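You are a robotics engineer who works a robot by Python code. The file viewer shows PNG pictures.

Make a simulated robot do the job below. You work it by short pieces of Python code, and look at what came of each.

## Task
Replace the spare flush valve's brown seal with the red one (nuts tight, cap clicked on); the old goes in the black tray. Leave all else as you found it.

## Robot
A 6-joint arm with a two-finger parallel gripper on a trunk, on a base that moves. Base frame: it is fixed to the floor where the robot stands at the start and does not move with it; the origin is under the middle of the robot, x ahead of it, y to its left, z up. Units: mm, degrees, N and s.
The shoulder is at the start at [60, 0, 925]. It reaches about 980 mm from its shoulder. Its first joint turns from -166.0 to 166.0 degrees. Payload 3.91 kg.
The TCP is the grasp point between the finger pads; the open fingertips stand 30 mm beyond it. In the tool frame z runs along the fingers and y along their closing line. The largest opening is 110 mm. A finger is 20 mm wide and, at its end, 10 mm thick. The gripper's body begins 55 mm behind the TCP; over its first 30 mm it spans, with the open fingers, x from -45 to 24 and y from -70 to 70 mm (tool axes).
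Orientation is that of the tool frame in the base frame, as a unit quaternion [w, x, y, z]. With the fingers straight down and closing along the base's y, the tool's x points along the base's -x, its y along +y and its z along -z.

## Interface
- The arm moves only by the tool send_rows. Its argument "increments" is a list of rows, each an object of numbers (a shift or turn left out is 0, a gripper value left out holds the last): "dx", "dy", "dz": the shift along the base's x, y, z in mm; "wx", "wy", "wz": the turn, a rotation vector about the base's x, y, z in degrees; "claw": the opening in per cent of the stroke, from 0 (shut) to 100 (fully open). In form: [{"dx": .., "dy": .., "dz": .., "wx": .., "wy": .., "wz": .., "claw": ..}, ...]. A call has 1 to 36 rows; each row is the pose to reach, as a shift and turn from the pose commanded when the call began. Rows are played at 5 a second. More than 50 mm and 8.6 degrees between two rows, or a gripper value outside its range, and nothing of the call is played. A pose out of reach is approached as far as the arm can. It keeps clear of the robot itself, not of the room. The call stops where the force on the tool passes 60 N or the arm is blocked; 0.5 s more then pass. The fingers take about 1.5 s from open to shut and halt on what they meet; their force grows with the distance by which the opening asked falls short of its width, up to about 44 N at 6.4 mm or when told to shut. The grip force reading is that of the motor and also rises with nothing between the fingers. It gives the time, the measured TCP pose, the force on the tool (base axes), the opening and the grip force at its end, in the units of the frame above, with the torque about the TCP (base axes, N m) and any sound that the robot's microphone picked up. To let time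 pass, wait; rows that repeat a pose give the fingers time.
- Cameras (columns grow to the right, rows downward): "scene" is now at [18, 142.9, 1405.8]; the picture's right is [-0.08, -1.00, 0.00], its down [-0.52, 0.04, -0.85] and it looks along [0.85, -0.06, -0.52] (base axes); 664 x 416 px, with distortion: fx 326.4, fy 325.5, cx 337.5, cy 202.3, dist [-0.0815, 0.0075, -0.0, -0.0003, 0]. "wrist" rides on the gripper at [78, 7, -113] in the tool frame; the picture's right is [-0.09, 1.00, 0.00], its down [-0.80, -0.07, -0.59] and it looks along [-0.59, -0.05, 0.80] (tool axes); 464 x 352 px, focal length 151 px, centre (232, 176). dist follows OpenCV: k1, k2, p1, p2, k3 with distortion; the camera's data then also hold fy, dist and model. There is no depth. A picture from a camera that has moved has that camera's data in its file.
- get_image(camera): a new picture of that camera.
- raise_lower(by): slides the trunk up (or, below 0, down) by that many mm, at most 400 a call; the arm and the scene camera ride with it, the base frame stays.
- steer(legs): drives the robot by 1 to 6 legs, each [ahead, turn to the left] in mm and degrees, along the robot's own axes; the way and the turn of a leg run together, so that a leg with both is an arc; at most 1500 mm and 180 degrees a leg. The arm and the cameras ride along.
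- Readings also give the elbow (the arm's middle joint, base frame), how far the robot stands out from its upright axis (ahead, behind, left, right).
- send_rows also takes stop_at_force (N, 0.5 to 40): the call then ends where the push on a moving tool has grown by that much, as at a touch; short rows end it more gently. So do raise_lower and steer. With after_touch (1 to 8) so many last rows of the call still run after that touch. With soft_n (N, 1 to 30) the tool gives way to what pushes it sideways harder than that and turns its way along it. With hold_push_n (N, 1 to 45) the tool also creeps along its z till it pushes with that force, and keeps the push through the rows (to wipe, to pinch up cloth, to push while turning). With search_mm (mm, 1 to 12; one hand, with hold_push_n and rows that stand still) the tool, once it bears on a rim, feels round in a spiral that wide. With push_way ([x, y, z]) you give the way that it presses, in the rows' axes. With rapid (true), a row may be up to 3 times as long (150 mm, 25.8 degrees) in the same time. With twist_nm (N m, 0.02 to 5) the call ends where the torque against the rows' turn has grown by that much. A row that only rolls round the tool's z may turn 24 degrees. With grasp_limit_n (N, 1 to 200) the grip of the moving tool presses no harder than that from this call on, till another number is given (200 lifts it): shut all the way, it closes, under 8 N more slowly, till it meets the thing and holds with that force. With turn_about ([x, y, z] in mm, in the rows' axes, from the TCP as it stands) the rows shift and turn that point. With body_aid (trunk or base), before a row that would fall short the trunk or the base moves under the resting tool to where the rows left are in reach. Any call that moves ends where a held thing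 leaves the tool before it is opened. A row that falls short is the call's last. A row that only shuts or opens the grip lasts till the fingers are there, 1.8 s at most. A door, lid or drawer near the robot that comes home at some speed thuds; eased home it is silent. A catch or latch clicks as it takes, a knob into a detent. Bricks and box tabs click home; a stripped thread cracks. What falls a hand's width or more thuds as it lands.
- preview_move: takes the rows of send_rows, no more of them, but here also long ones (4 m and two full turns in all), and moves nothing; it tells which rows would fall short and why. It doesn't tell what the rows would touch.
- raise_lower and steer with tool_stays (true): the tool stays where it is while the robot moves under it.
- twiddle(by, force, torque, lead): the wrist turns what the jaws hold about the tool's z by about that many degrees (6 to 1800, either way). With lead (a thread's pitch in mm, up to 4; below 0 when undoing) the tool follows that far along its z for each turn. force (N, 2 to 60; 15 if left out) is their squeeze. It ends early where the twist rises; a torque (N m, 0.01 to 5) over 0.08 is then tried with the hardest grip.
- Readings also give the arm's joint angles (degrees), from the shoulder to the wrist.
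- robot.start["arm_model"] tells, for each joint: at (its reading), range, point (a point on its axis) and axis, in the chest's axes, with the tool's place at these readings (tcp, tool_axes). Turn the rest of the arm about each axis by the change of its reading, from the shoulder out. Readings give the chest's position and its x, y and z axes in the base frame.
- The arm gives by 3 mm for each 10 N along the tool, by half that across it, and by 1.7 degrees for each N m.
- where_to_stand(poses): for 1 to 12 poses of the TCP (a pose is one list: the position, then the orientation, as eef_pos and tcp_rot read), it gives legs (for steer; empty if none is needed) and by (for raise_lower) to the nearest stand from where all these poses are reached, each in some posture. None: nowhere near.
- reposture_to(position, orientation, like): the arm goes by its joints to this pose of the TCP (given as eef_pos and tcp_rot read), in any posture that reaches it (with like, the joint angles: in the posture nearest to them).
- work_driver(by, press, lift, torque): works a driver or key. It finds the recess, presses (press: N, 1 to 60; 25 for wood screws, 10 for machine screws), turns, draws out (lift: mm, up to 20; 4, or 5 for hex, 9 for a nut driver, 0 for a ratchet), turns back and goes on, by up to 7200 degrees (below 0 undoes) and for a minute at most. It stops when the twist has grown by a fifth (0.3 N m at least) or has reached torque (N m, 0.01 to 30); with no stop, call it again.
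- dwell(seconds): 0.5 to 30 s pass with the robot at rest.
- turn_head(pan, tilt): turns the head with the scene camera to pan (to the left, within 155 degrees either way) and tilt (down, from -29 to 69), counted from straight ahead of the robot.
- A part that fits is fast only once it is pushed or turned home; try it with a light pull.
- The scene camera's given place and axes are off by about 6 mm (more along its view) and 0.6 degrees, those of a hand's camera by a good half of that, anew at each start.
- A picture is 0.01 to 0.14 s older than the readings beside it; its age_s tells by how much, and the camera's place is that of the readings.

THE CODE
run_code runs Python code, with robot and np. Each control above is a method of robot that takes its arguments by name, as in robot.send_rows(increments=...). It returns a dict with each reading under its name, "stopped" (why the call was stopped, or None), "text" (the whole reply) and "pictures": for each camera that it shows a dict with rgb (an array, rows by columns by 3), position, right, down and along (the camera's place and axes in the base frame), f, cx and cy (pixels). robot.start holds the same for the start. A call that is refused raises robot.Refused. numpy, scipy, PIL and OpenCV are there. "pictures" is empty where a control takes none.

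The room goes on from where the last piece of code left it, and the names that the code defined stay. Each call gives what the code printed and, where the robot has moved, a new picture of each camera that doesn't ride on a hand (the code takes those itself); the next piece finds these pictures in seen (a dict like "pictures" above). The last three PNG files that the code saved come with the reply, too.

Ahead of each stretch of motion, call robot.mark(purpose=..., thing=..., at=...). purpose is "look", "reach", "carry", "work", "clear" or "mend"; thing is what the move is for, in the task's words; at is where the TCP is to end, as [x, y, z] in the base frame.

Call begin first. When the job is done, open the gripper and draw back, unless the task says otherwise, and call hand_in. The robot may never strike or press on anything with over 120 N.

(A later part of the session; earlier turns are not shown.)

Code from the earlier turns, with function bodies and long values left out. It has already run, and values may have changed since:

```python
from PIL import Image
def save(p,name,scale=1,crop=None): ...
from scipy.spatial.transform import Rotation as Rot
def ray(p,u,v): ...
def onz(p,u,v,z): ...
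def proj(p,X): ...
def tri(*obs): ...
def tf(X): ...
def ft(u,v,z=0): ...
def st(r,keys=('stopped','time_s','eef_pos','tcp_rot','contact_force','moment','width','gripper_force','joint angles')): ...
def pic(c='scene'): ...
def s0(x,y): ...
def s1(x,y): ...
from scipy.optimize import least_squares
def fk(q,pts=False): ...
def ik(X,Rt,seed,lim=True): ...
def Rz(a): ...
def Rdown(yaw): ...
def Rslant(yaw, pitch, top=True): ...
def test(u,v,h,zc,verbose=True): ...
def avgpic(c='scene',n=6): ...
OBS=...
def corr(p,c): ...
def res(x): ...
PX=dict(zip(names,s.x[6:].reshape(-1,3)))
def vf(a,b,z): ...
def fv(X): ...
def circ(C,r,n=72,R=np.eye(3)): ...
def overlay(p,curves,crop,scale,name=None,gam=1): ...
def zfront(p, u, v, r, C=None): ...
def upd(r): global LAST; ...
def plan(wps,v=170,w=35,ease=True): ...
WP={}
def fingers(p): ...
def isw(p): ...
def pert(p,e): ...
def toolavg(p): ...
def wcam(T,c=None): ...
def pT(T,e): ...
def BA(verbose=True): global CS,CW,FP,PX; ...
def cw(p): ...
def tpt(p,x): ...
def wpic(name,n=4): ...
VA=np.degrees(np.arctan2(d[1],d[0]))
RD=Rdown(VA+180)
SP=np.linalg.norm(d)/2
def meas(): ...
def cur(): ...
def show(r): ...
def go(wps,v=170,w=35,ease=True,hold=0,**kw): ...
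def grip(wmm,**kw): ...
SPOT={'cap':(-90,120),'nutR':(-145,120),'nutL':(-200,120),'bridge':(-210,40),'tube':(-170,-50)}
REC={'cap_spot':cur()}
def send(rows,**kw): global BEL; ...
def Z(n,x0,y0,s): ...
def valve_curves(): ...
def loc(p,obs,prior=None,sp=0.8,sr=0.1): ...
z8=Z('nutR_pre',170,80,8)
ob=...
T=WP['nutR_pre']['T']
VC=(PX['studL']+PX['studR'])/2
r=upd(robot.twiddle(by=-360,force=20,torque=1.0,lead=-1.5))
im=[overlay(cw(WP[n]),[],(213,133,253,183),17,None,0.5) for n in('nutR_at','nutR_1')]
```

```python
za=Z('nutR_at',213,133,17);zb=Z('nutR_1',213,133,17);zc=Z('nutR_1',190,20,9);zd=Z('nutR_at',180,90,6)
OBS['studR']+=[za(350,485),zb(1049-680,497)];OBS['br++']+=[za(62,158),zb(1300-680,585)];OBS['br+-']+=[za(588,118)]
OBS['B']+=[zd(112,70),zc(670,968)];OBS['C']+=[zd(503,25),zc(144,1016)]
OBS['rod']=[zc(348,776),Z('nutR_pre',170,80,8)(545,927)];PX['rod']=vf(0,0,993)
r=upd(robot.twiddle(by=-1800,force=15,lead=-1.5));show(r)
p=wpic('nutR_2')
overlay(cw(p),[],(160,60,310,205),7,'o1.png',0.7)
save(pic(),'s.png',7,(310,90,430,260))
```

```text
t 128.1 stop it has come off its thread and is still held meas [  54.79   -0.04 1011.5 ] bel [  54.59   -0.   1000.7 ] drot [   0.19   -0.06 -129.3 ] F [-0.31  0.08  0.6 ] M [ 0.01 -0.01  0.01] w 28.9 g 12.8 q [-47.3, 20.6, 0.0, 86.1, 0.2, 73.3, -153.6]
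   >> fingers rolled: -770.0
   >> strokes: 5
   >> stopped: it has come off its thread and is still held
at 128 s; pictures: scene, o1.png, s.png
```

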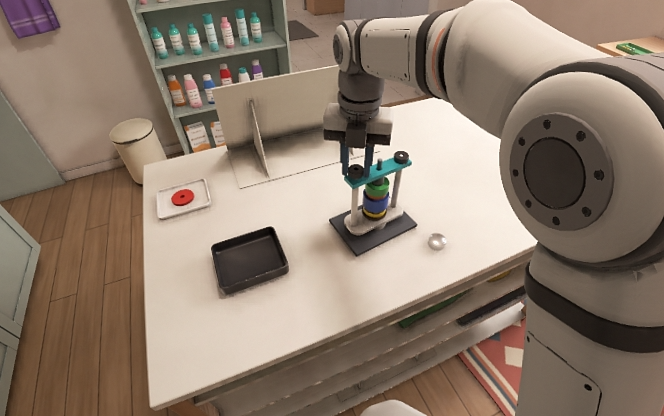

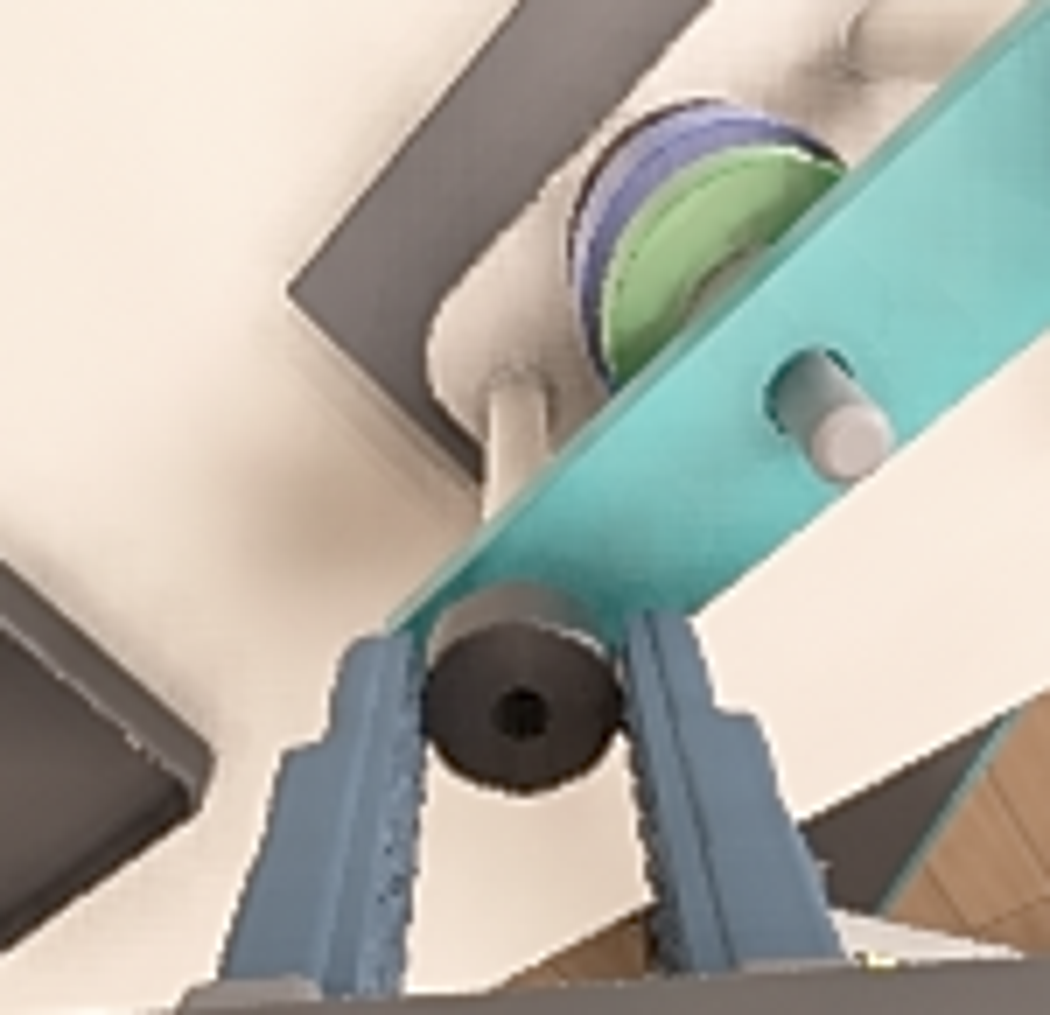

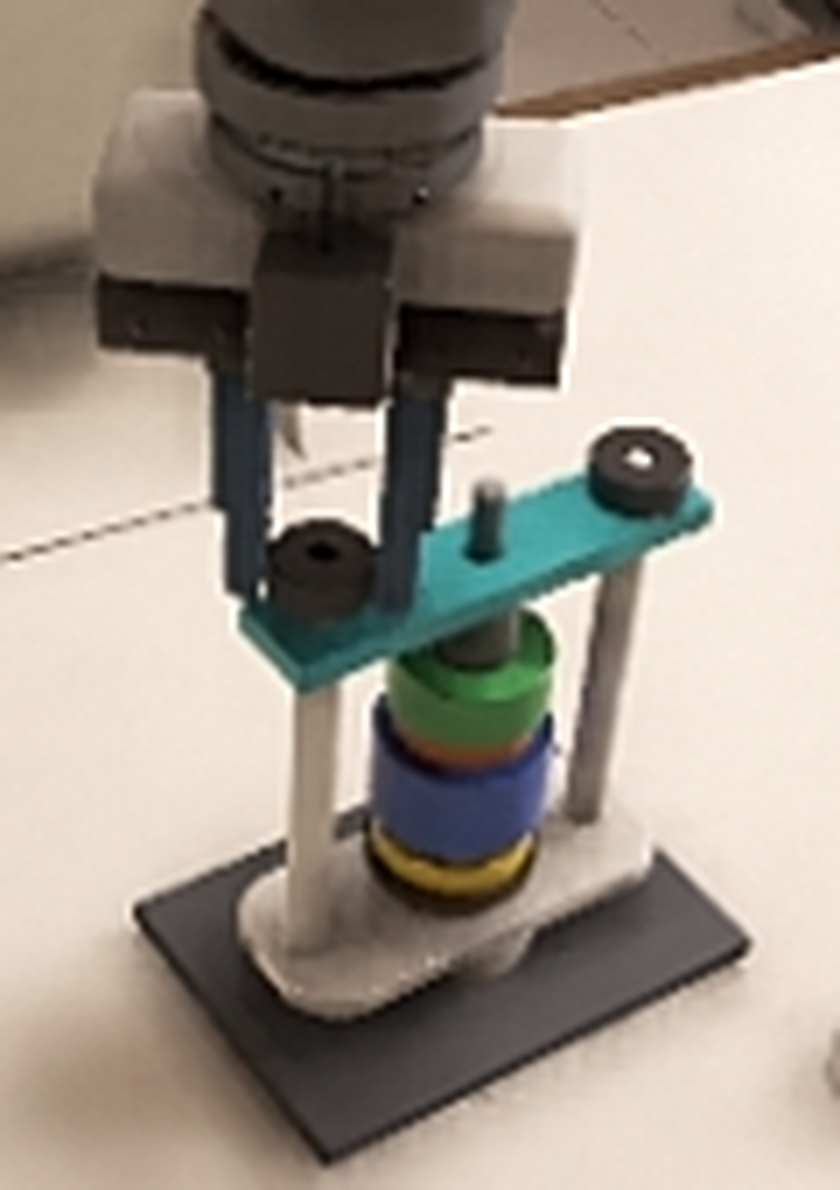

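```python
ze=Z('nutR_2',160,60,7)
OBS['C'].append(ze(288,292));OBS['rod'].append(ze(853,441))
s=BA()
VC=(PX['studL']+PX['studR'])/2;VC[2]=0
def RDy(a): return Rz(a)@RD
BEL=WP['nutR_2']['T'];REC['nutR_off']=cur();print(fv(BEL[0]))
a,b=SPOT['nutR']
robot.mark(purpose='carry',thing='first nut',at=list(vf(a,b,831)))
X0,R0=cur()
r=go([(X0+[0,0,14],R0,None,45),(vf(40,25,1045),RDy(222),None),(vf(-40,95,1030),RDy(205),None),(vf(a+15,b,950),RDy(188),None),(vf(a,b,880),RDy(180),None),(vf(a,b,838),RDy(180),None)],v=180)
r=go([(vf(a,b,824),RDy(180),None)],v=10,ease=False,stop_at_force=3)
p=wpic('nutR_down');overlay(cw(p),[],(160,60,310,205),7,'o1.png',0.7)
```

```text
CS [-0.47  4.    3.83 -0.03  0.26  0.35] CW [-2.06 -2.79  2.95 -0.15 -0.2   0.17] FP [-0.05  0.75 -0.5 ] rms 0.5607531610563393 max 2.168749192503583
sd [1.63 0.94 1.95 0.07 0.13 0.12 0.25 0.31 0.67 0.09 0.08 0.08 0.3  0.17 0.11]
['cap_pre'] [  -1.21   -2.47 1073.62] [ 0.02  0.38 -0.19 -0.01  0.01  0.03]
['cap_at'] [  -0.31    1.18 1009.69] [ 0.17  0.03  0.09 -0.   -0.   -0.06]
['cap_up'] [  -1.03   -0.23 1034.  ] [-0.73  0.44  0.08  0.   -0.02  0.04]
['nutR_pre'] [  54.25    0.4  1021.26] [-0.61  0.05  0.13  0.02  0.01  0.03]
['nutR_at'] [  52.9    -0.83 1000.52] [ 0.67 -0.46 -0.21  0.01  0.03 -0.01]
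['nutR_1'] [  53.76   -0.24 1001.69] [ 0.42 -0.28  0.2   0.01 -0.   -0.  ]
['W3'] [-175.52  379.02 1061.14] [-0.37  0.13  0.16 -0.    0.04 -0.04]
['cap_down'] [-90.01 120.75 829.69] [ 0.38 -0.36 -0.34  0.   -0.01  0.01]
['nutR_2'] [  54.85    0.04 1011.45] [-0.3   0.01  0.11 -0.01  0.03 -0.01]
studL [-54.87  -0.02 981.09] [0.39 0.49 0.75]
studR [ 54.13  -0.07 980.65] [0.27 0.28 0.61]
A [-83.95  58.65 809.59] [0.49 0.44 0.89]
B [ 82.88  58.72 810.23] [0.42 0.38 0.9 ]
C [ 83.45 -58.96 808.86] [0.41 0.42 1.14]
D [-84.21 -59.44 809.26] [0.78 0.65 1.09]
red [ 368.31 -314.45  810.54] [1.47 1.51 1.14]
cardTL [-189.44 -266.79 1062.67] [1.23 1.09 0.82]
cardTR [ 222.47 -320.93 1063.19] [1.46 1.32 0.89]
br++ [ 70.8   15.43 967.5 ] [0.31 0.32 0.71]
br+- [ 70.96 -15.56 968.14] [0.33 0.34 0.86]
rod [ -0.68  -0.04 991.65] [0.33 0.35 0.78]
[  55.22    0.09 1011.45]
t 131.6 stop None meas [-145.44  119.27  836.7 ] bel [-145.  120.  838.] drot [-0.1  -0.05 -0.12] F [ 0.53 -0.1  -0.1 ] M [ 0.01  0.03 -0.01] w 28.5 g 42.1 q [-22.0, 27.5, 0.0, 104.6, 0.1, 47.9, -128.0]
t 133.0 stop stopped in row 5: the force on the tool changed by as much as was asked; the commanded pose now lies on the row's line, as far along as the tool got meas [-144.93  118.58  831.9 ] bel [-145.    120.    831.64] drot [-0.1  -0.05 -0.12] F [-0.34  0.22  1.2 ] M [-0.03  0.02  0.05] w 28.5 g 41.7 q [-22.1, 28.0, 0.0, 104.7, 0.1, 47.3, -128.0]
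   >> stopped in row 5: the force on the tool changed by as much as was asked; the commanded pose now lies on the row's line, as far along as the tool got
at 133 s; pictures: scene, o1.png
```

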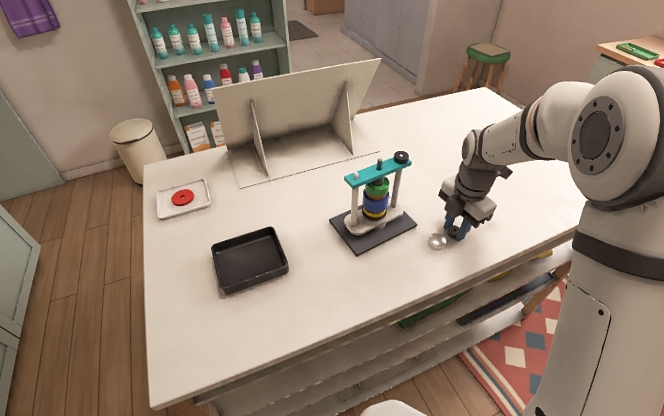

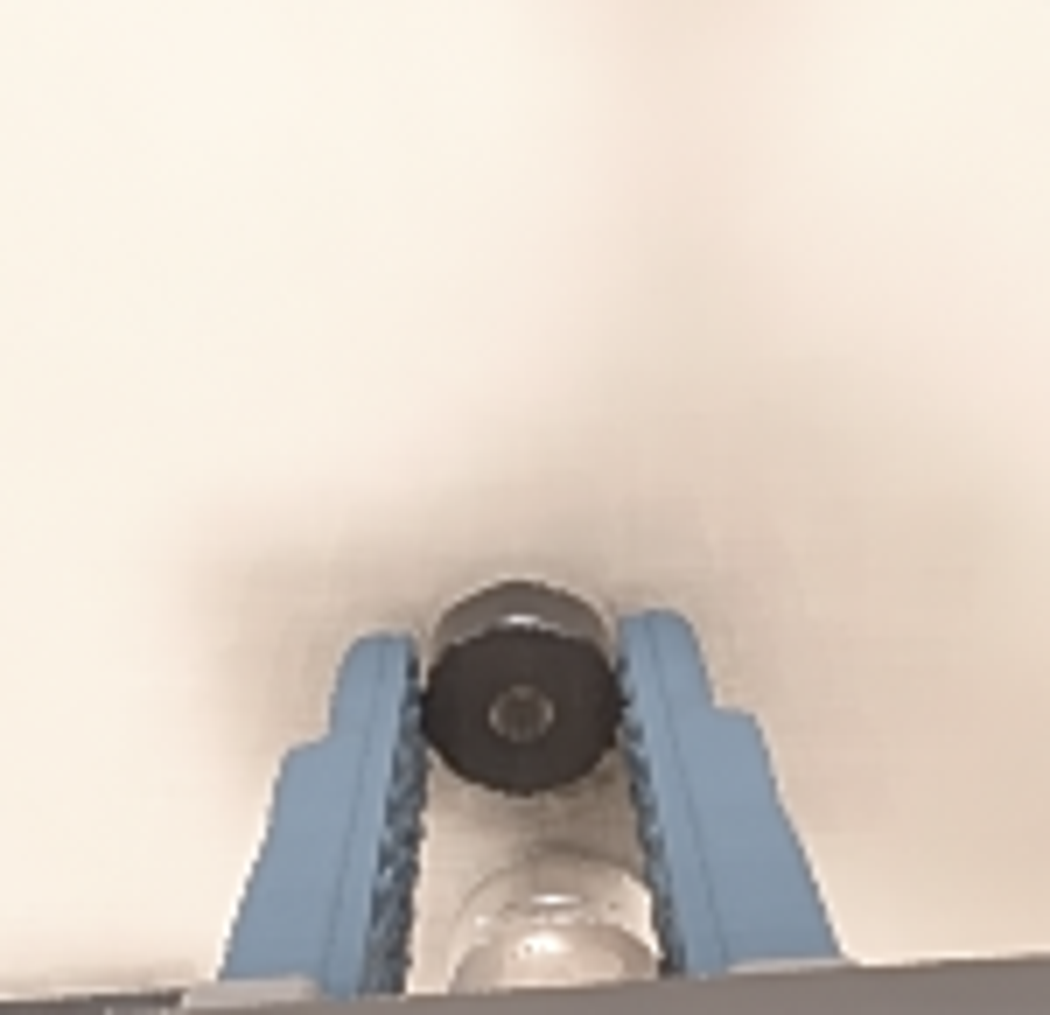

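```python
REC['nutR_spot']=cur()
a,b=SPOT['nutR']
robot.mark(purpose='clear',thing='first nut',at=list(vf(a,b,860)))
r=grip(42)
robot.mark(purpose='reach',thing='second nut',at=list(vf(-SP,0,1001)))
r=go([(vf(a,b,858),RDy(180),None,90),(vf(a+5,b-5,935),RDy(125),None),(vf(a+25,b-30,1005),RDy(70),None),(vf(-SP-15,30,1040),RDy(22),None),(vf(-SP,0,1022),RD,None)],v=180,w=41)
p=wpic('nutL_pre')
overlay(cw(p),valve_curves()+[[PX['rod']],circ(vf(-SP,0,980),14.5)]+fingers(p),(170,0,300,205),5,'o1.png',0.8)
overlay(cw(p),valve_curves()+[[PX['rod']]],(190,80,280,185),10,'o2.png',0.8)
```

```text
t 133.5 stop None meas [-144.99  118.5   831.6 ] bel [-145.    120.    831.64] drot [-0.1  -0.05 -0.12] F [ 0.31 -0.08 -0.2 ] M [ 0.01 -0.04  0.03] w 42.8 g 0.0 q [-22.1, 28.0, 0.0, 104.6, 0.1, 47.3, -128.0]
   >> mean force: [0.05, -0.26, 0.5]
t 139.1 stop None meas [ -53.89   -0.5  1022.9 ] bel [ -54.58   -0.   1022.  ] drot [ 0.09  0.31 -0.07] F [-0.36 -0.36  0.2 ] M [0.03 0.01 0.01] w 42.8 g 0.0 q [-36.7, 25.4, 0.0, 76.9, -0.2, 77.6, 66.7]
at 139 s; pictures: scene, o1.png, o2.png
```

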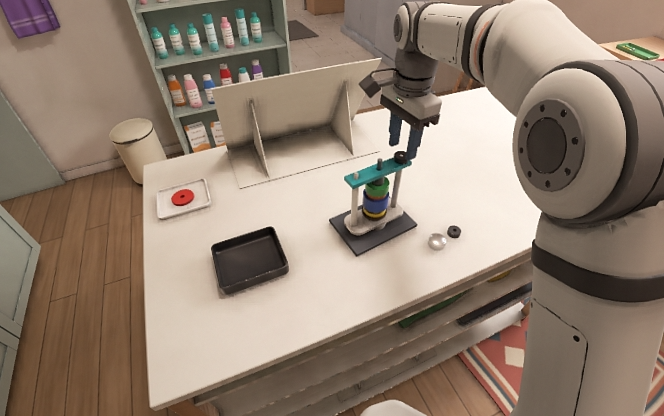

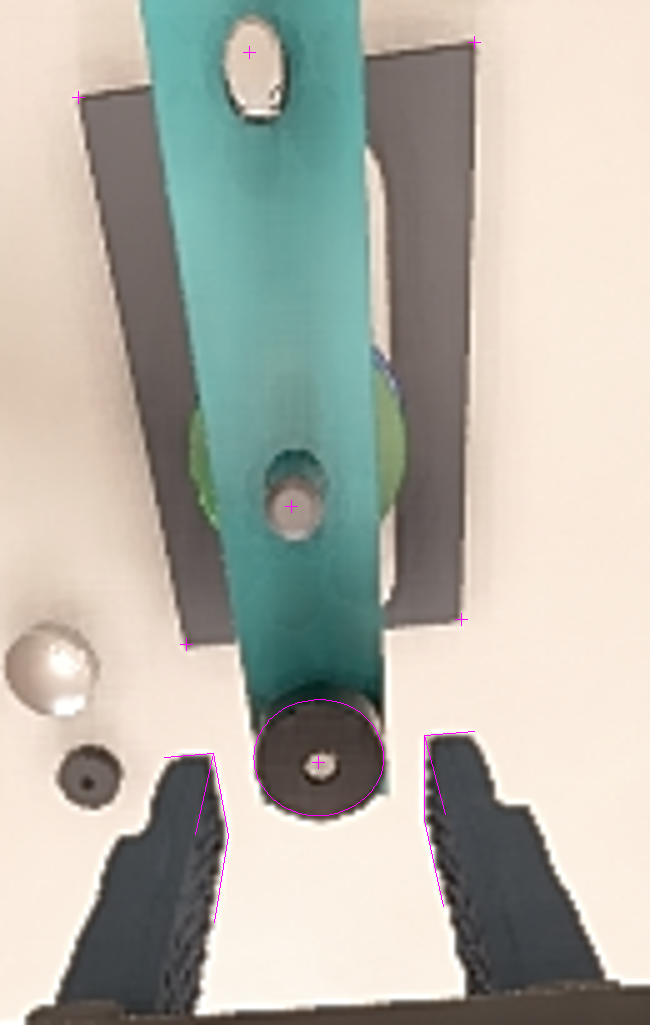

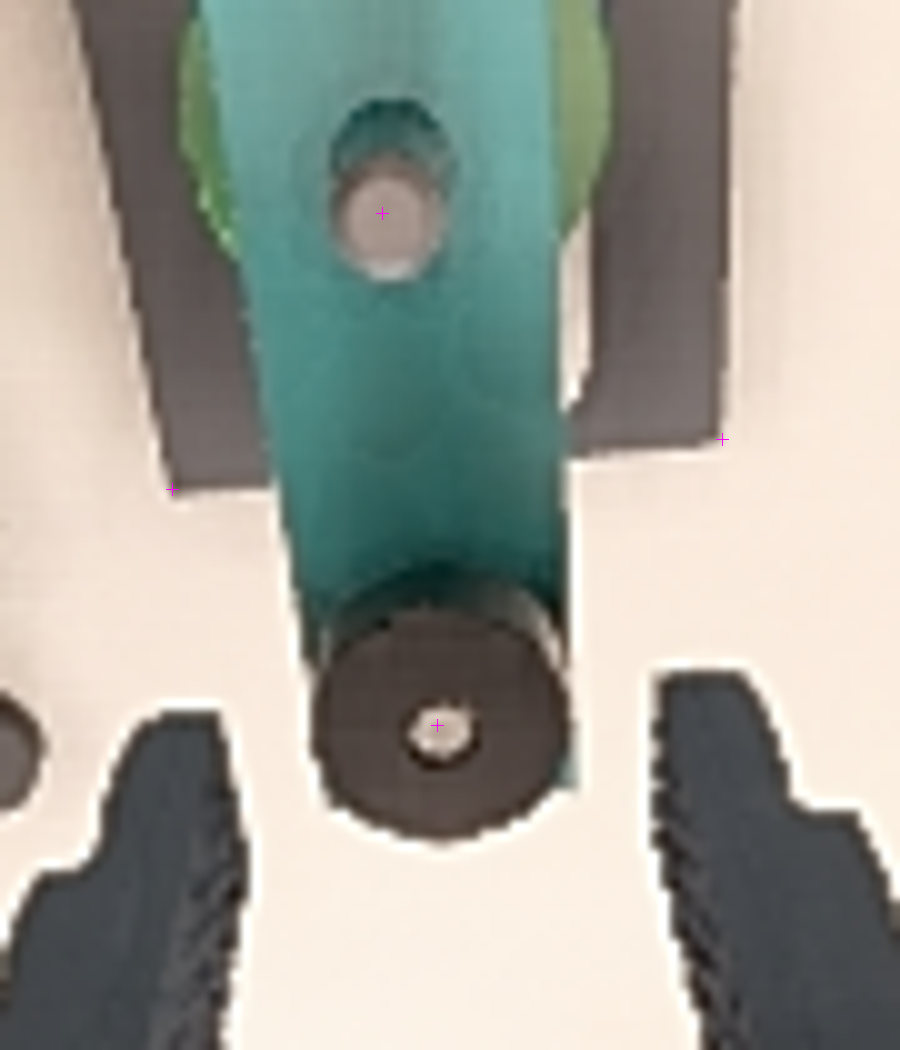

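```python
za=Z('nutL_pre',190,80,10);zb=Z('nutL_pre',170,0,5)
for n,o in [('studL',za(441,731)),('rod',za(388,219)),('A',za(172,494)),('D',za(719,445)),('B',zb(80,98)),('C',zb(474,43))]: OBS[n].append(o)
s=BA()
VC=(PX['studL']+PX['studR'])/2;VC[2]=0;SP=np.linalg.norm(PX['studR']-PX['studL'])/2
BEL=WP['nutL_pre']['T']
r=go([(vf(-SP,0,1000.5),RD,37)],v=60)
p=wpic('nutL_at')
overlay(cw(p),valve_curves()+[[PX['rod']]],(190,80,280,185),10,'o2.png',0.8)
robot.mark(purpose='work',thing='second nut (undo)',at=list(vf(-SP,0,1011)))
r=upd(robot.twiddle(by=-1500,force=18,torque=1.0,lead=-1.5));show(r)
p=wpic('nutL_2')
overlay(cw(p),valve_curves()+[[PX['rod']]],(160,60,310,205),7,'o1.png',0.7)
```

```text
CS [-0.71  3.88  3.95 -0.03  0.28  0.37] CW [-2.12 -2.81  2.89 -0.16 -0.18  0.17] FP [-0.05  0.76 -0.49] rms 0.5598871067258381 max 2.218876575509593
sd [1.61 0.94 1.92 0.06 0.13 0.12 0.24 0.3  0.61 0.08 0.08 0.08 0.3  0.16 0.11]
['cap_pre'] [  -0.87   -2.47 1073.7 ] [-0.04  0.39 -0.12 -0.    0.    0.02]
['cap_at'] [   0.02    1.16 1009.77] [ 0.1   0.03  0.17 -0.   -0.01 -0.05]
['cap_up'] [  -0.7    -0.25 1034.08] [-0.8   0.45  0.16  0.01 -0.03  0.04]
['nutL_pre'] [ -53.8    -0.4  1022.43] [ 0.38 -0.16 -0.31 -0.02  0.03  0.01]
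['nutR_pre'] [  54.57    0.4  1021.29] [-0.67  0.07  0.16  0.02  0.    0.04]
['nutR_at'] [  53.22   -0.83 1000.54] [ 0.61 -0.44 -0.19  0.01  0.02 -0.01]
['nutR_1'] [  54.15   -0.25 1001.69] [ 0.39 -0.33  0.2   0.01 -0.    0.  ]
['W3'] [-175.19  379.09 1061.13] [-0.37  0.19  0.16  0.    0.03 -0.06]
['cap_down'] [-89.73 120.79 829.74] [ 0.33 -0.29 -0.28  0.   -0.01  0.01]
['nutR_2'] [  55.22    0.07 1011.44] [-0.32 -0.    0.1  -0.02  0.03 -0.01]
studL [-54.66  -0.07 981.12] [0.35 0.44 0.74]
studR [ 54.47  -0.07 980.73] [0.26 0.27 0.6 ]
A [-83.69  58.68 809.69] [0.45 0.42 0.86]
B [ 83.24  58.66 810.32] [0.41 0.37 0.88]
C [ 83.83 -58.88 809.11] [0.39 0.41 1.09]
D [-84.08 -59.08 809.53] [0.66 0.56 1.06]
red [ 368.41 -314.53  810.66] [1.45 1.49 1.13]
cardTL [-189.24 -266.65 1062.72] [1.21 1.07 0.81]
cardTR [ 222.59 -320.95 1063.24] [1.45 1.3  0.88]
br++ [ 71.15  15.43 967.59] [0.3  0.31 0.7 ]
br+- [ 71.31 -15.56 968.25] [0.32 0.33 0.86]
rod [ -0.33  -0.1  991.75] [0.28 0.29 0.77]
t 140.1 stop None meas [ -54.71   -0.55 1002.2 ] bel [ -54.57    0.   1000.5 ] drot [ 0.09  0.31 -0.07] F [0.21 0.7  0.1 ] M [ 0.02 -0.02 -0.01] w 36.8 g 0.0 q [-36.7, 26.0, 0.0, 79.2, -0.2, 74.7, 66.7]
t 204.1 stop None meas [ -55.3    -0.53 1006.1 ] bel [ -54.57    0.   1000.5 ] drot [  -0.23    0.76 -149.81] F [-0.47 -0.17 -0.2 ] M [ 0.01 -0.03  0.01] w 45.2 g 0.0 q [-36.8, 26.1, 0.0, 78.5, -0.5, 75.8, -143.4]
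   >> mean force: [0.37, 0.07, 0.24]
   >> fingers rolled: -930.0
   >> strokes: 6
at 204 s; pictures: scene, o2.png, o1.png
```

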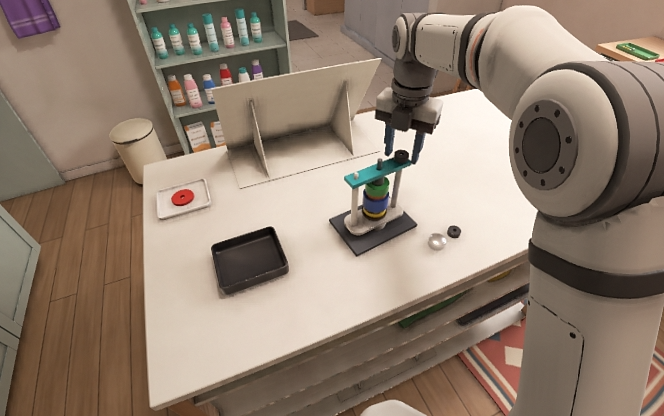

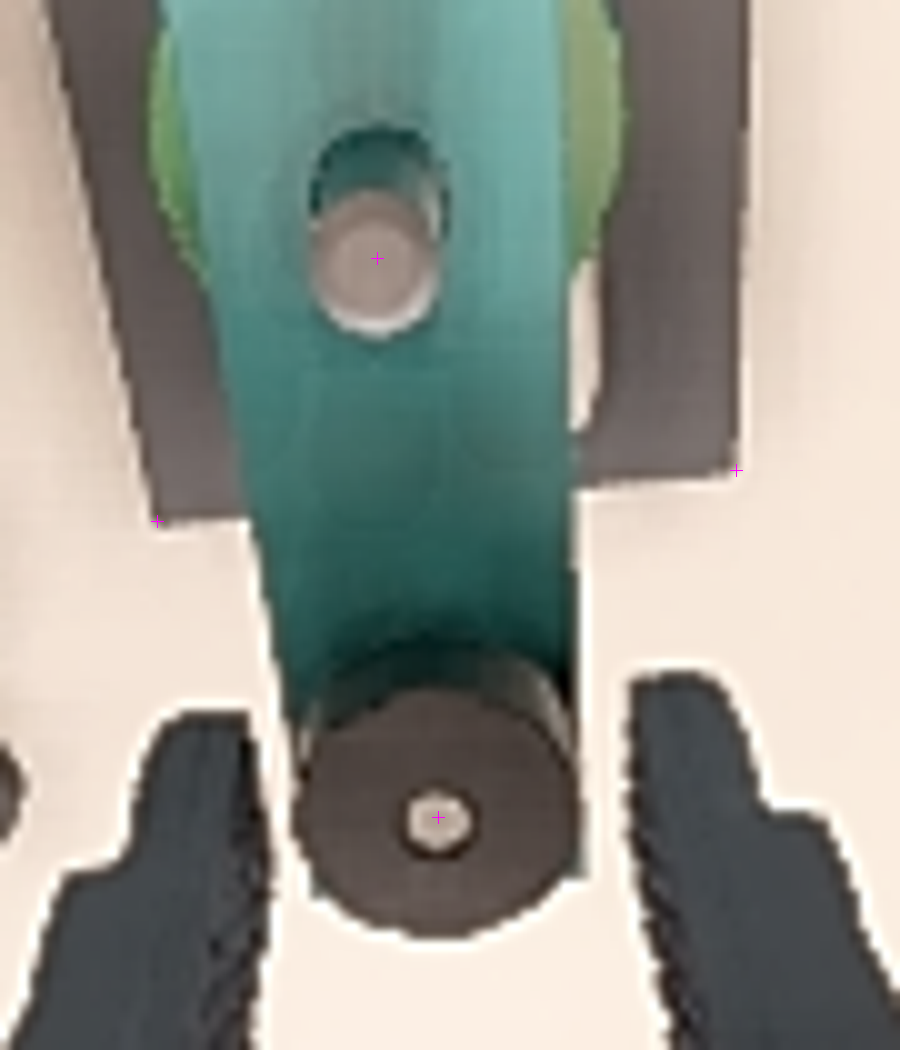

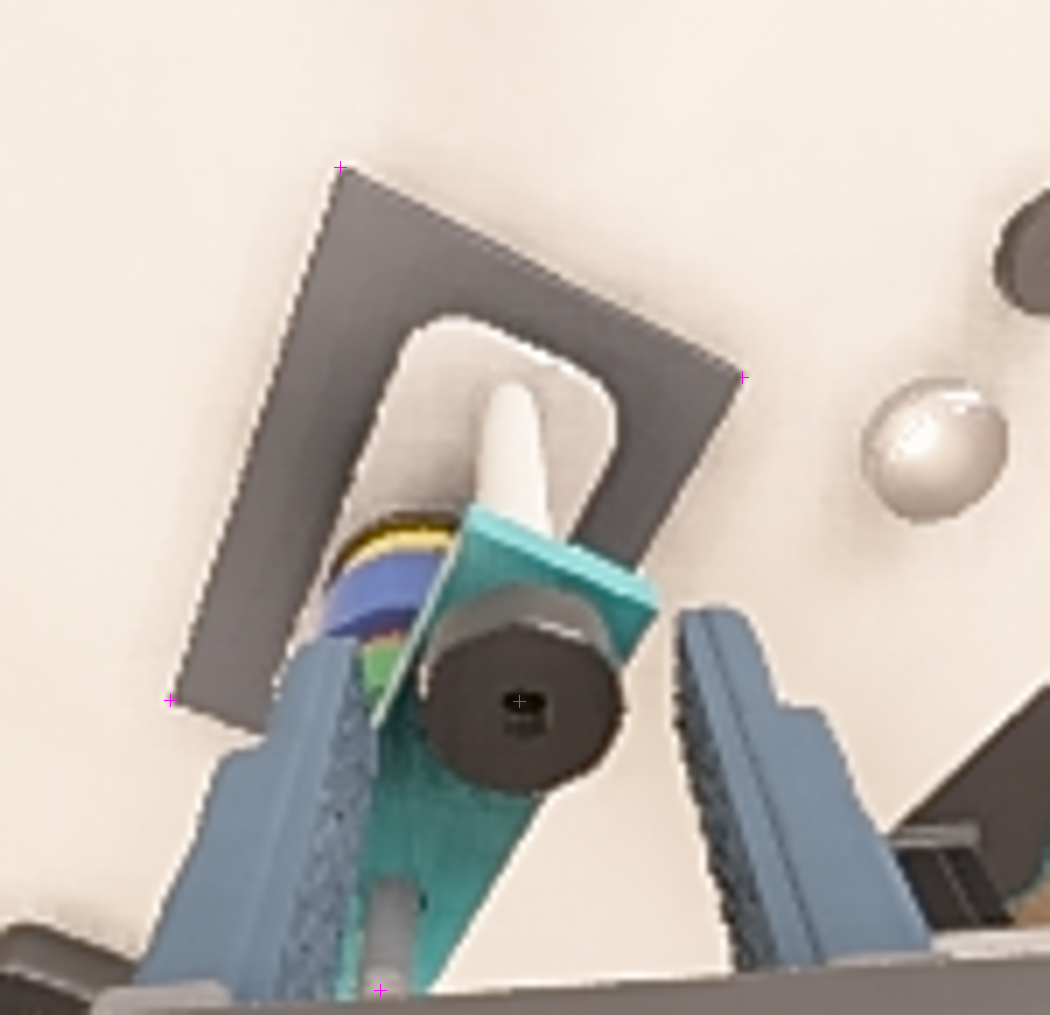

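```python
r=upd(robot.twiddle(by=-720,force=15,lead=-1.5));show(r)
p=wpic('nutL_3')
overlay(cw(p),valve_curves()+[[PX['rod']]],(160,60,310,205),7,'o1.png',0.7)
print(fv(p['T'][0]))
```

```text
t 221.7 stop it has come off its thread and is still held meas [ -53.39    0.38 1011.9 ] bel [ -54.57    0.   1000.5 ] drot [  -0.65    0.88 -149.7 ] F [-0.25 -0.2  -1.  ] M [ 0.01 -0.01 -0.03] w 29.2 g 13.2 q [-36.9, 25.8, 0.0, 78.1, -0.7, 76.5, -143.2]
   >> fingers rolled: -180.0
   >> strokes: 2
   >> stopped: it has come off its thread and is still held
[ -53.82    0.86 1011.53]
at 222 s; pictures: scene, o1.png
```

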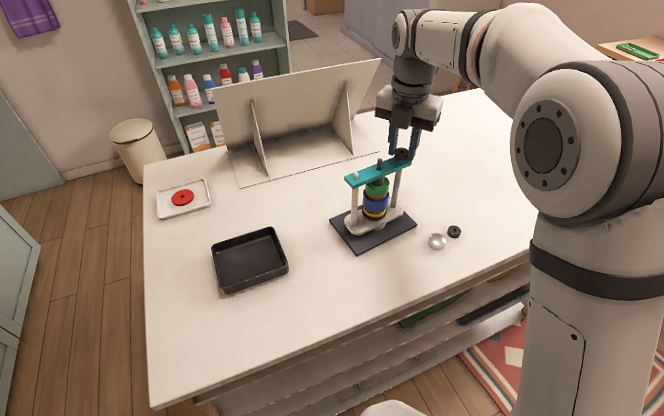

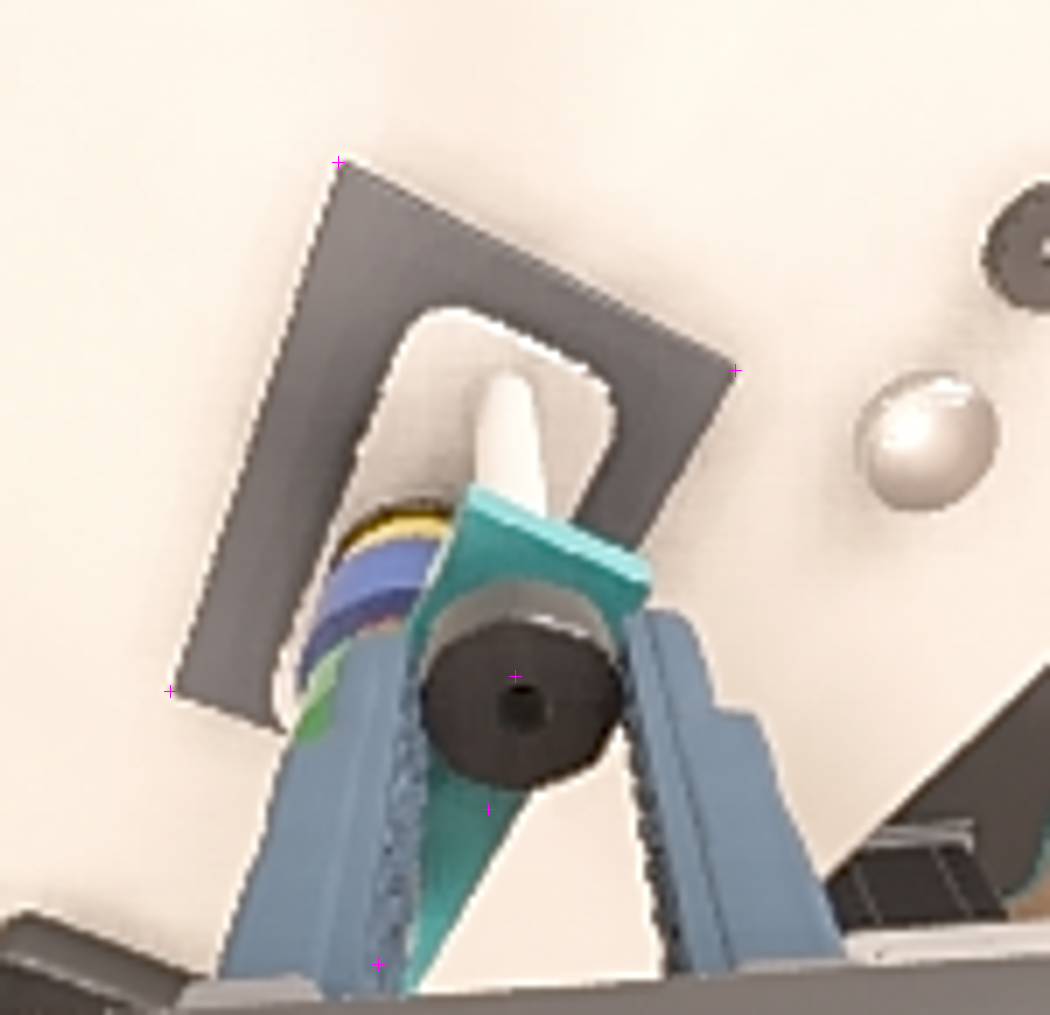

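```python
BEL=WP['nutL_3']['T'];REC['nutL_off']=cur()
a,b=SPOT['nutL']
robot.mark(purpose='carry',thing='second nut',at=list(vf(a,b,832)))
X0,R0=cur()
r=go([(X0+[0,0,14],R0,None,45),(vf(-85,25,1032),RDy(203),None),(vf(-160,90,985),RDy(192),None),(vf(a,b,900),RDy(180),None),(vf(a,b,839),RDy(180),None)],v=180)
r=go([(vf(a,b,824),RDy(180),None)],v=10,ease=False,stop_at_force=3)
p=wpic('nutL_down');overlay(cw(p),[],(160,60,310,205),7,'o1.png',0.7)
```

```text
t 224.6 stop None meas [-198.24  119.22  839.1 ] bel [-200.  120.  839.] drot [ 0.05 -0.1   0.44] F [-0.59  0.38 -0.7 ] M [-0.01  0.01  0.05] w 28.6 g 41.7 q [-17.7, 31.5, 0.0, 96.9, 0.0, 51.7, -132.8]
t 226.2 stop stopped in row 5: the force on the tool changed by as much as was asked; the commanded pose now lies on the row's line, as far along as the tool got meas [-200.16  117.73  833.4 ] bel [-200.    120.    832.92] drot [ 0.05 -0.1   0.44] F [0.66 0.29 0.9 ] M [ 0.01  0.02 -0.01] w 28.6 g 41.8 q [-17.6, 32.2, 0.0, 97.1, -0.1, 50.9, -132.9]
   >> stopped in row 5: the force on the tool changed by as much as was asked; the commanded pose now lies on the row's line, as far along as the tool got
at 226 s; pictures: scene, o1.png
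```

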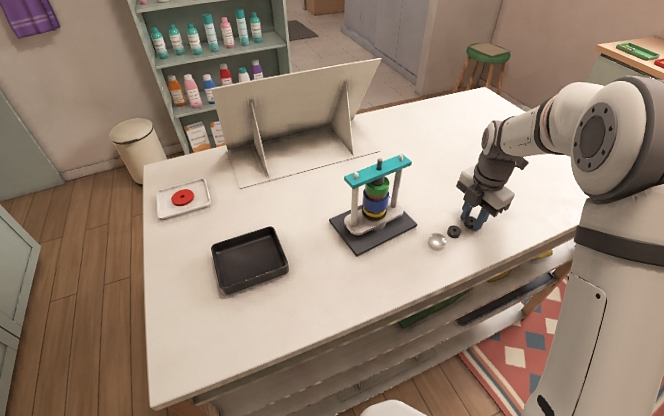

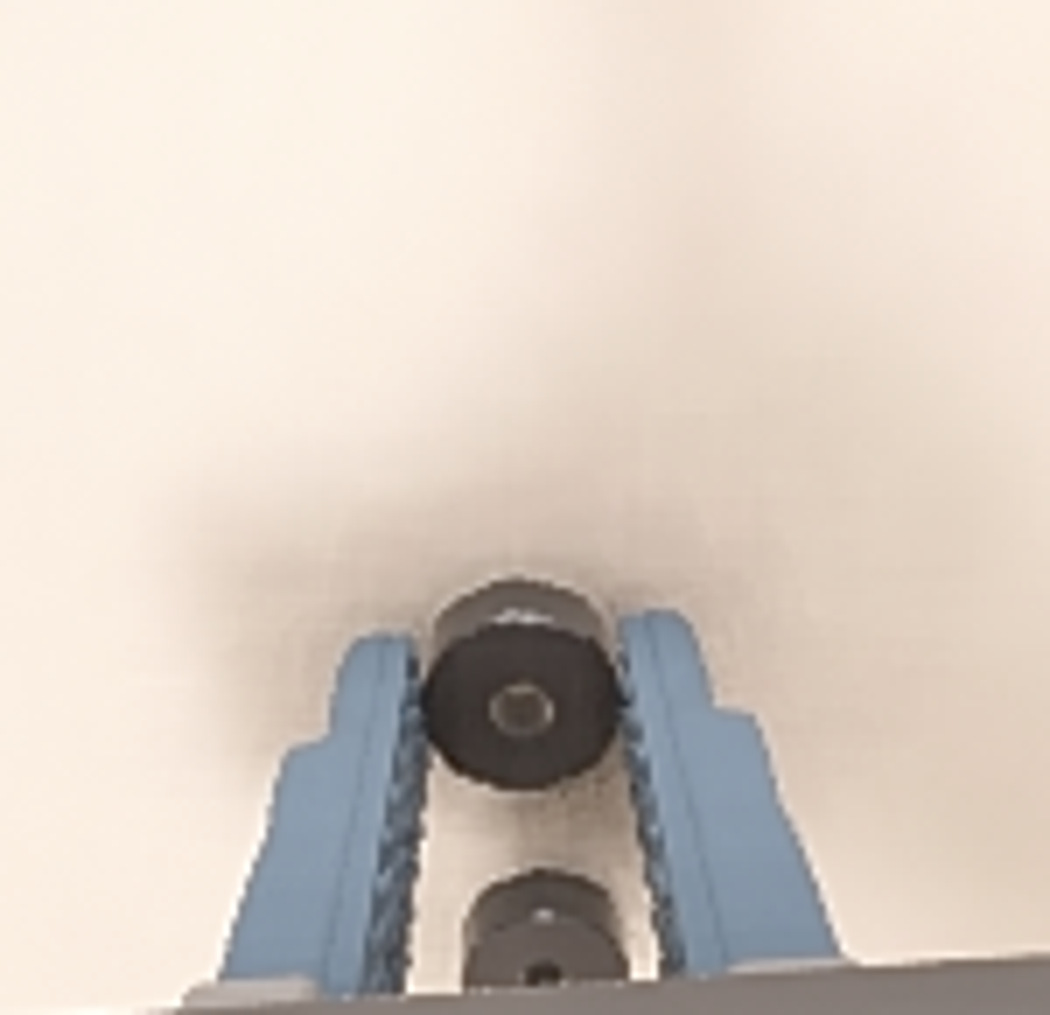

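```python
REC['nutL_spot']=cur()
a,b=SPOT['nutL']
robot.mark(purpose='clear',thing='second nut',at=list(vf(a,b,860)))
r=grip(44)
robot.mark(purpose='reach',thing='teal bridge',at=list(vf(0,0,991)))
r=go([(vf(a,b,858),RDy(180),None,90),(vf(a+20,b-5,935),RDy(125),None),(vf(a+70,b-30,1005),RDy(70),None),(vf(-40,30,1045),RDy(22),None),(vf(0,0,1035),RD,None),(vf(0,0,1012),RD,None,80)],v=180,w=41)
p=wpic('br_pre')
overlay(cw(p),valve_curves()+[[PX['rod']]],(185,50,285,205),8,'o1.png',0.8)
```

```text
t 226.9 stop None meas [-200.3  117.7  833.1] bel [-200.    120.    832.92] drot [ 0.21 -0.15  0.44] F [ 0.47 -0.19  0.3 ] M [-0.05 -0.02  0.  ] w 44.0 g 0.0 q [-17.6, 32.2, 0.0, 97.0, -0.1, 50.9, -132.9]
   >> mean force: [-0.03, -0.03, 0.3]
t 232.7 stop None meas [  -2.09   -0.85 1012.9 ] bel [  -0.   -0. 1012.] drot [0.1  0.05 0.39] F [-0.47  0.19  0.4 ] M [-0.02  0.    0.  ] w 44.0 g 0.1 q [-41.8, 23.0, 0.0, 82.3, 0.0, 74.8, 71.3]
at 233 s; pictures: scene, o1.png
```

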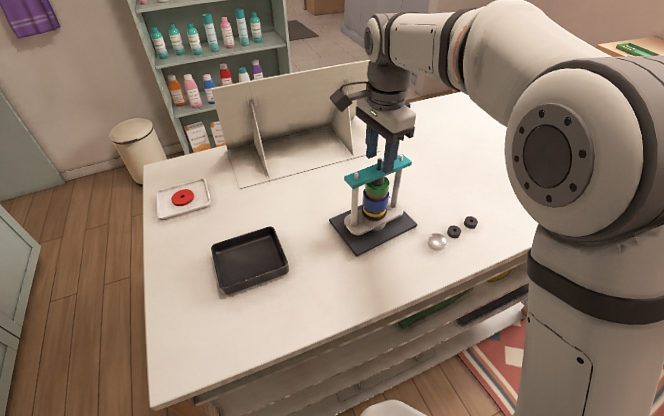

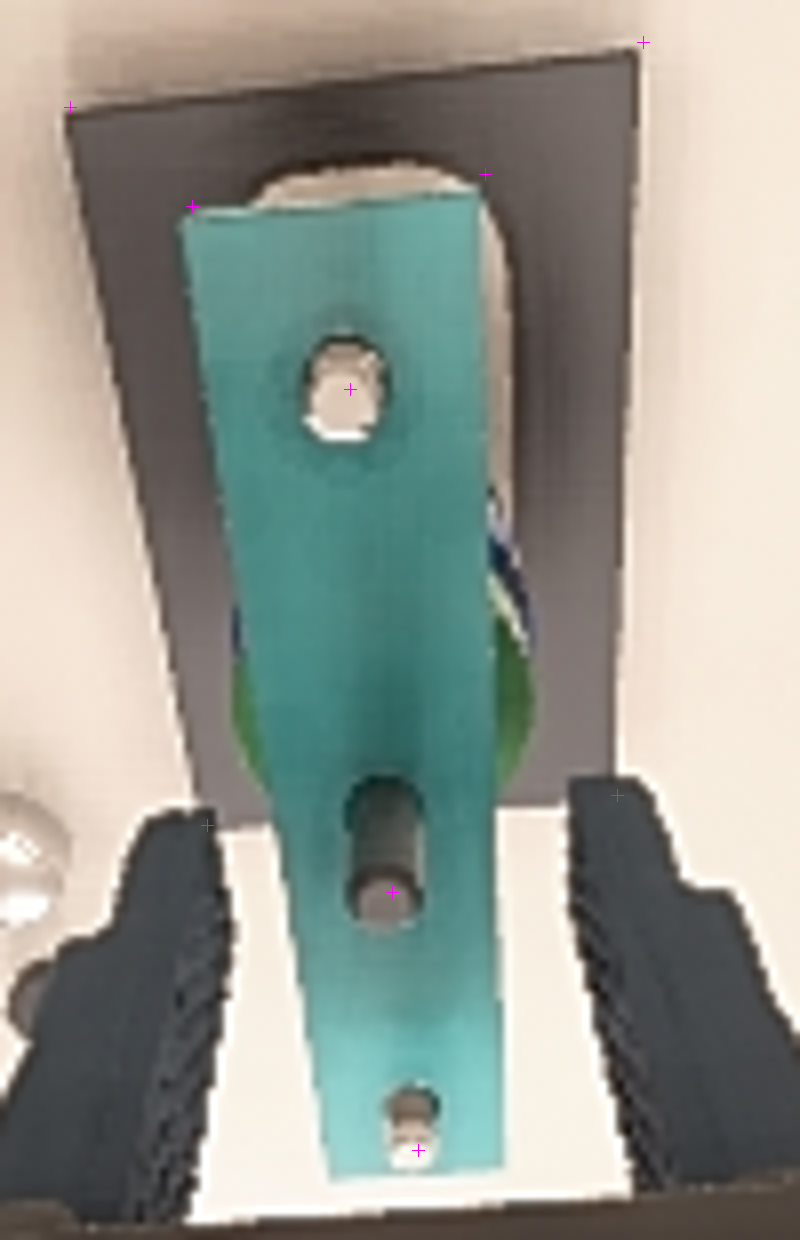

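```python
z=Z('br_pre',185,50,8);p=WP['br_pre']
T=loc(p,[('B',z(65,116),.3),('C',z(637,49),.3),('br++',z(179,219),.4),('br+-',z(477,187),.4),('studR',z(345,402),.3),('rod',z(384,903),.25),('studL',z(412,1150),.3)],sp=1.0)
def drot(R,R0): return np.degrees(Rot.from_matrix(Rz(VA).T@R@R0.T@Rz(VA)).as_rotvec())
print(drot(T[1],RD))
BEL=T
r=go([(vf(0,0,991),RD,40)],v=60)
p=wpic('br_at')
robot.mark(purpose='carry',thing='teal bridge',at=list(vf(*SPOT['bridge'],831)))
r=grip(0)
p=wpic('br_held');REC['br_seat']=cur()
overlay(cw(p),valve_curves()+[[PX['rod']]],(185,50,285,205),8,'o1.png',0.8)
save(pic(),'s.png',7,(310,90,430,260))
```

```text
loc [  -0.21   -1.46 1011.99] read [  -1.29   -0.43 1012.01] cmd [  -0.   -0. 1012.] res [ 0.3 -0.5  0.2  0.1  1.6  0.1 -0.4  0.2 -1.3 -0.1  0.4 -1.4  0.1  2.6]
[0.09 0.01 0.33]
t 233.7 stop None meas [ -1.21  -0.23 991.  ] bel [  0.   0. 991.] drot [ 0.16 -0.05 -0.12] F [0.72 0.01 0.  ] M [-0.   -0.02 -0.04] w 39.9 g 0.1 q [-41.7, 23.4, 0.0, 85.0, 0.0, 71.7, 71.7]
t 234.4 stop None meas [ -0.25   0.69 991.7 ] bel [  0.   0. 991.] drot [ 0.16 -0.05 -0.12] F [ 0.51 -0.69  0.9 ] M [-0.01  0.03 -0.01] w 31.2 g 44.2 q [-41.8, 23.3, 0.0, 85.2, 0.0, 71.6, 71.7]
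   >> mean force: [-0.44, 0.14, 0.2]
at 234 s; pictures: scene, o1.png, s.png
```

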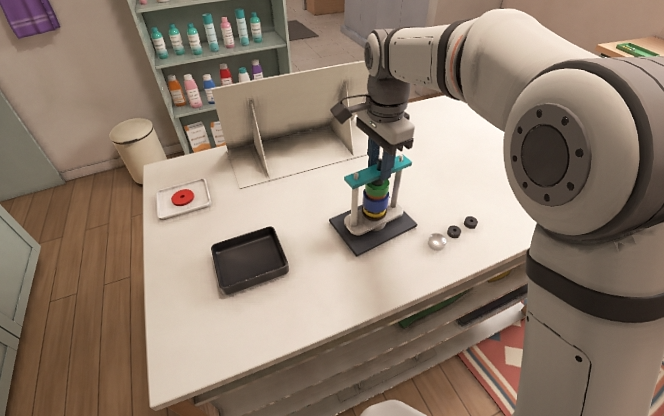

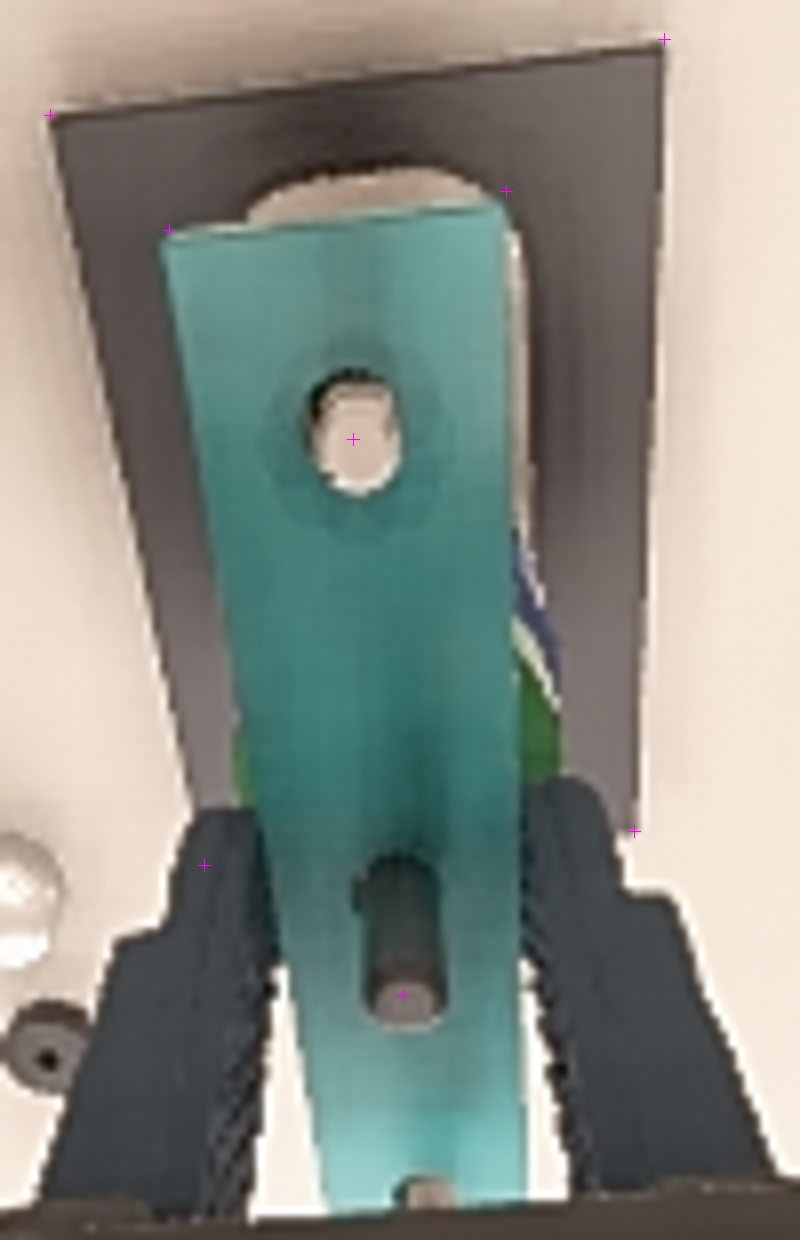

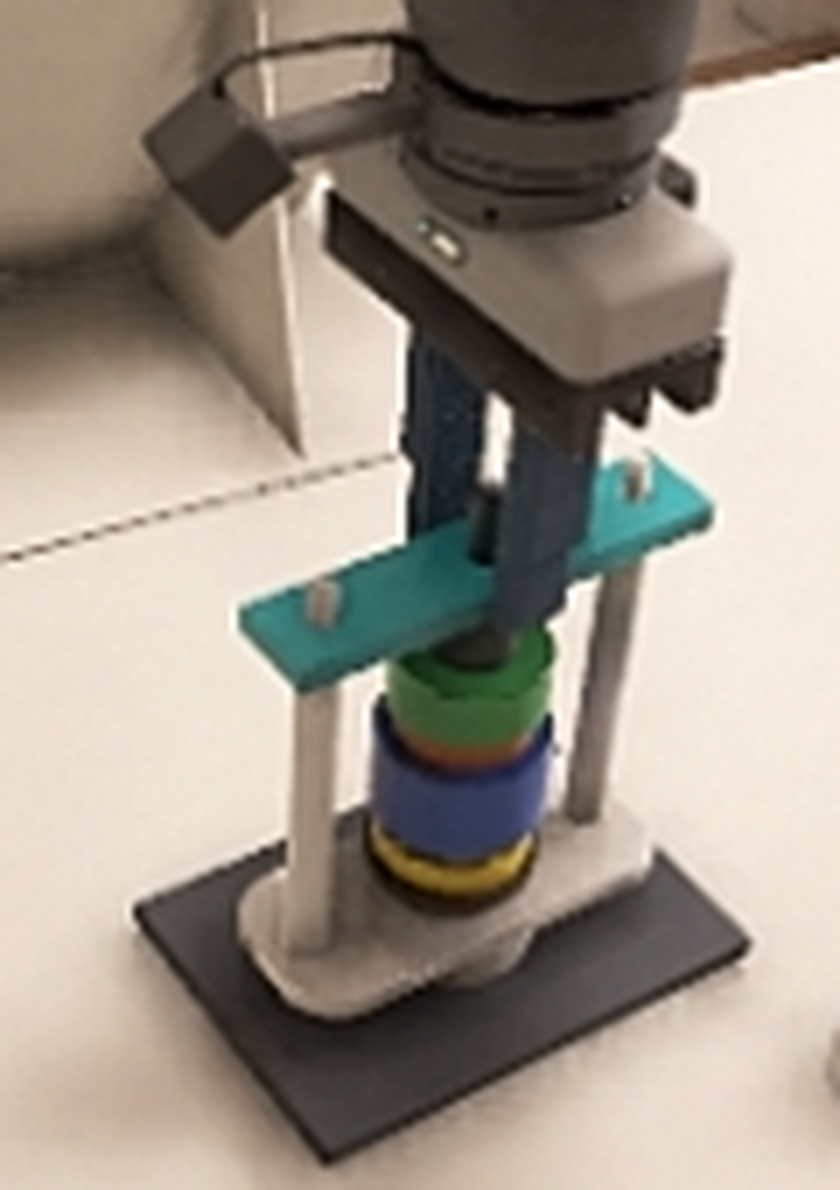

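```python
r=go([(vf(0,0,1027),RD,None)],v=25,ease=False,stop_at_force=12)
p=wpic('br_up')
overlay(cw(p),valve_curves()+[[PX['rod']]],(185,50,285,205),8,'o1.png',0.8)
if not r['stopped']:
    a,b=SPOT['bridge']
    r=go([(vf(-15,5,1042),RD,None),(vf(-160,35,1036),RD,None),(vf(a,b,985),RD,None),(vf(a,b,838),RD,None)],v=180)
    r=go([(vf(a,b,824),RD,None)],v=10,ease=False,stop_at_force=3)
    p=wpic('br_down');overlay(cw(p),[],(150,0,320,205),5,'o2.png',0.8)
```

```text
t 236.4 stop None meas [   0.61    2.4  1027.7 ] bel [   0.    0. 1027.] drot [ 0.16 -0.05 -0.12] F [ 0.24  0.56 -0.3 ] M [-0.02 -0.03  0.01] w 31.2 g 43.4 q [-41.8, 22.2, 0.0, 81.1, 0.0, 76.7, 71.7]
t 239.4 stop None meas [-210.85   42.87  839.4 ] bel [-210.   40.  838.] drot [ 0.16 -0.05 -0.12] F [ 1.44  0.38 -0.2 ] M [ 0.   -0.05  0.02] w 31.2 g 44.5 q [-21.7, 40.0, 0.0, 81.9, -0.1, 58.2, 51.7]
t 241.1 stop stopped in row 6: the force on the tool changed by as much as was asked; the commanded pose now lies on the row's line, as far along as the tool got meas [-210.51   40.27  831.5 ] bel [-210.     40.    831.13] drot [ 0.16 -0.05 -0.12] F [-0.35 -0.73  1.8 ] M [-0.03 -0.11 -0.02] w 31.2 g 43.6 q [-21.8, 40.6, 0.0, 82.0, 0.0, 57.4, 51.8]
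   >> stopped in row 6: the force on the tool changed by as much as was asked; the commanded pose now lies on the row's line, as far along as the tool got
at 241 s; pictures: scene, o1.png, o2.png
```

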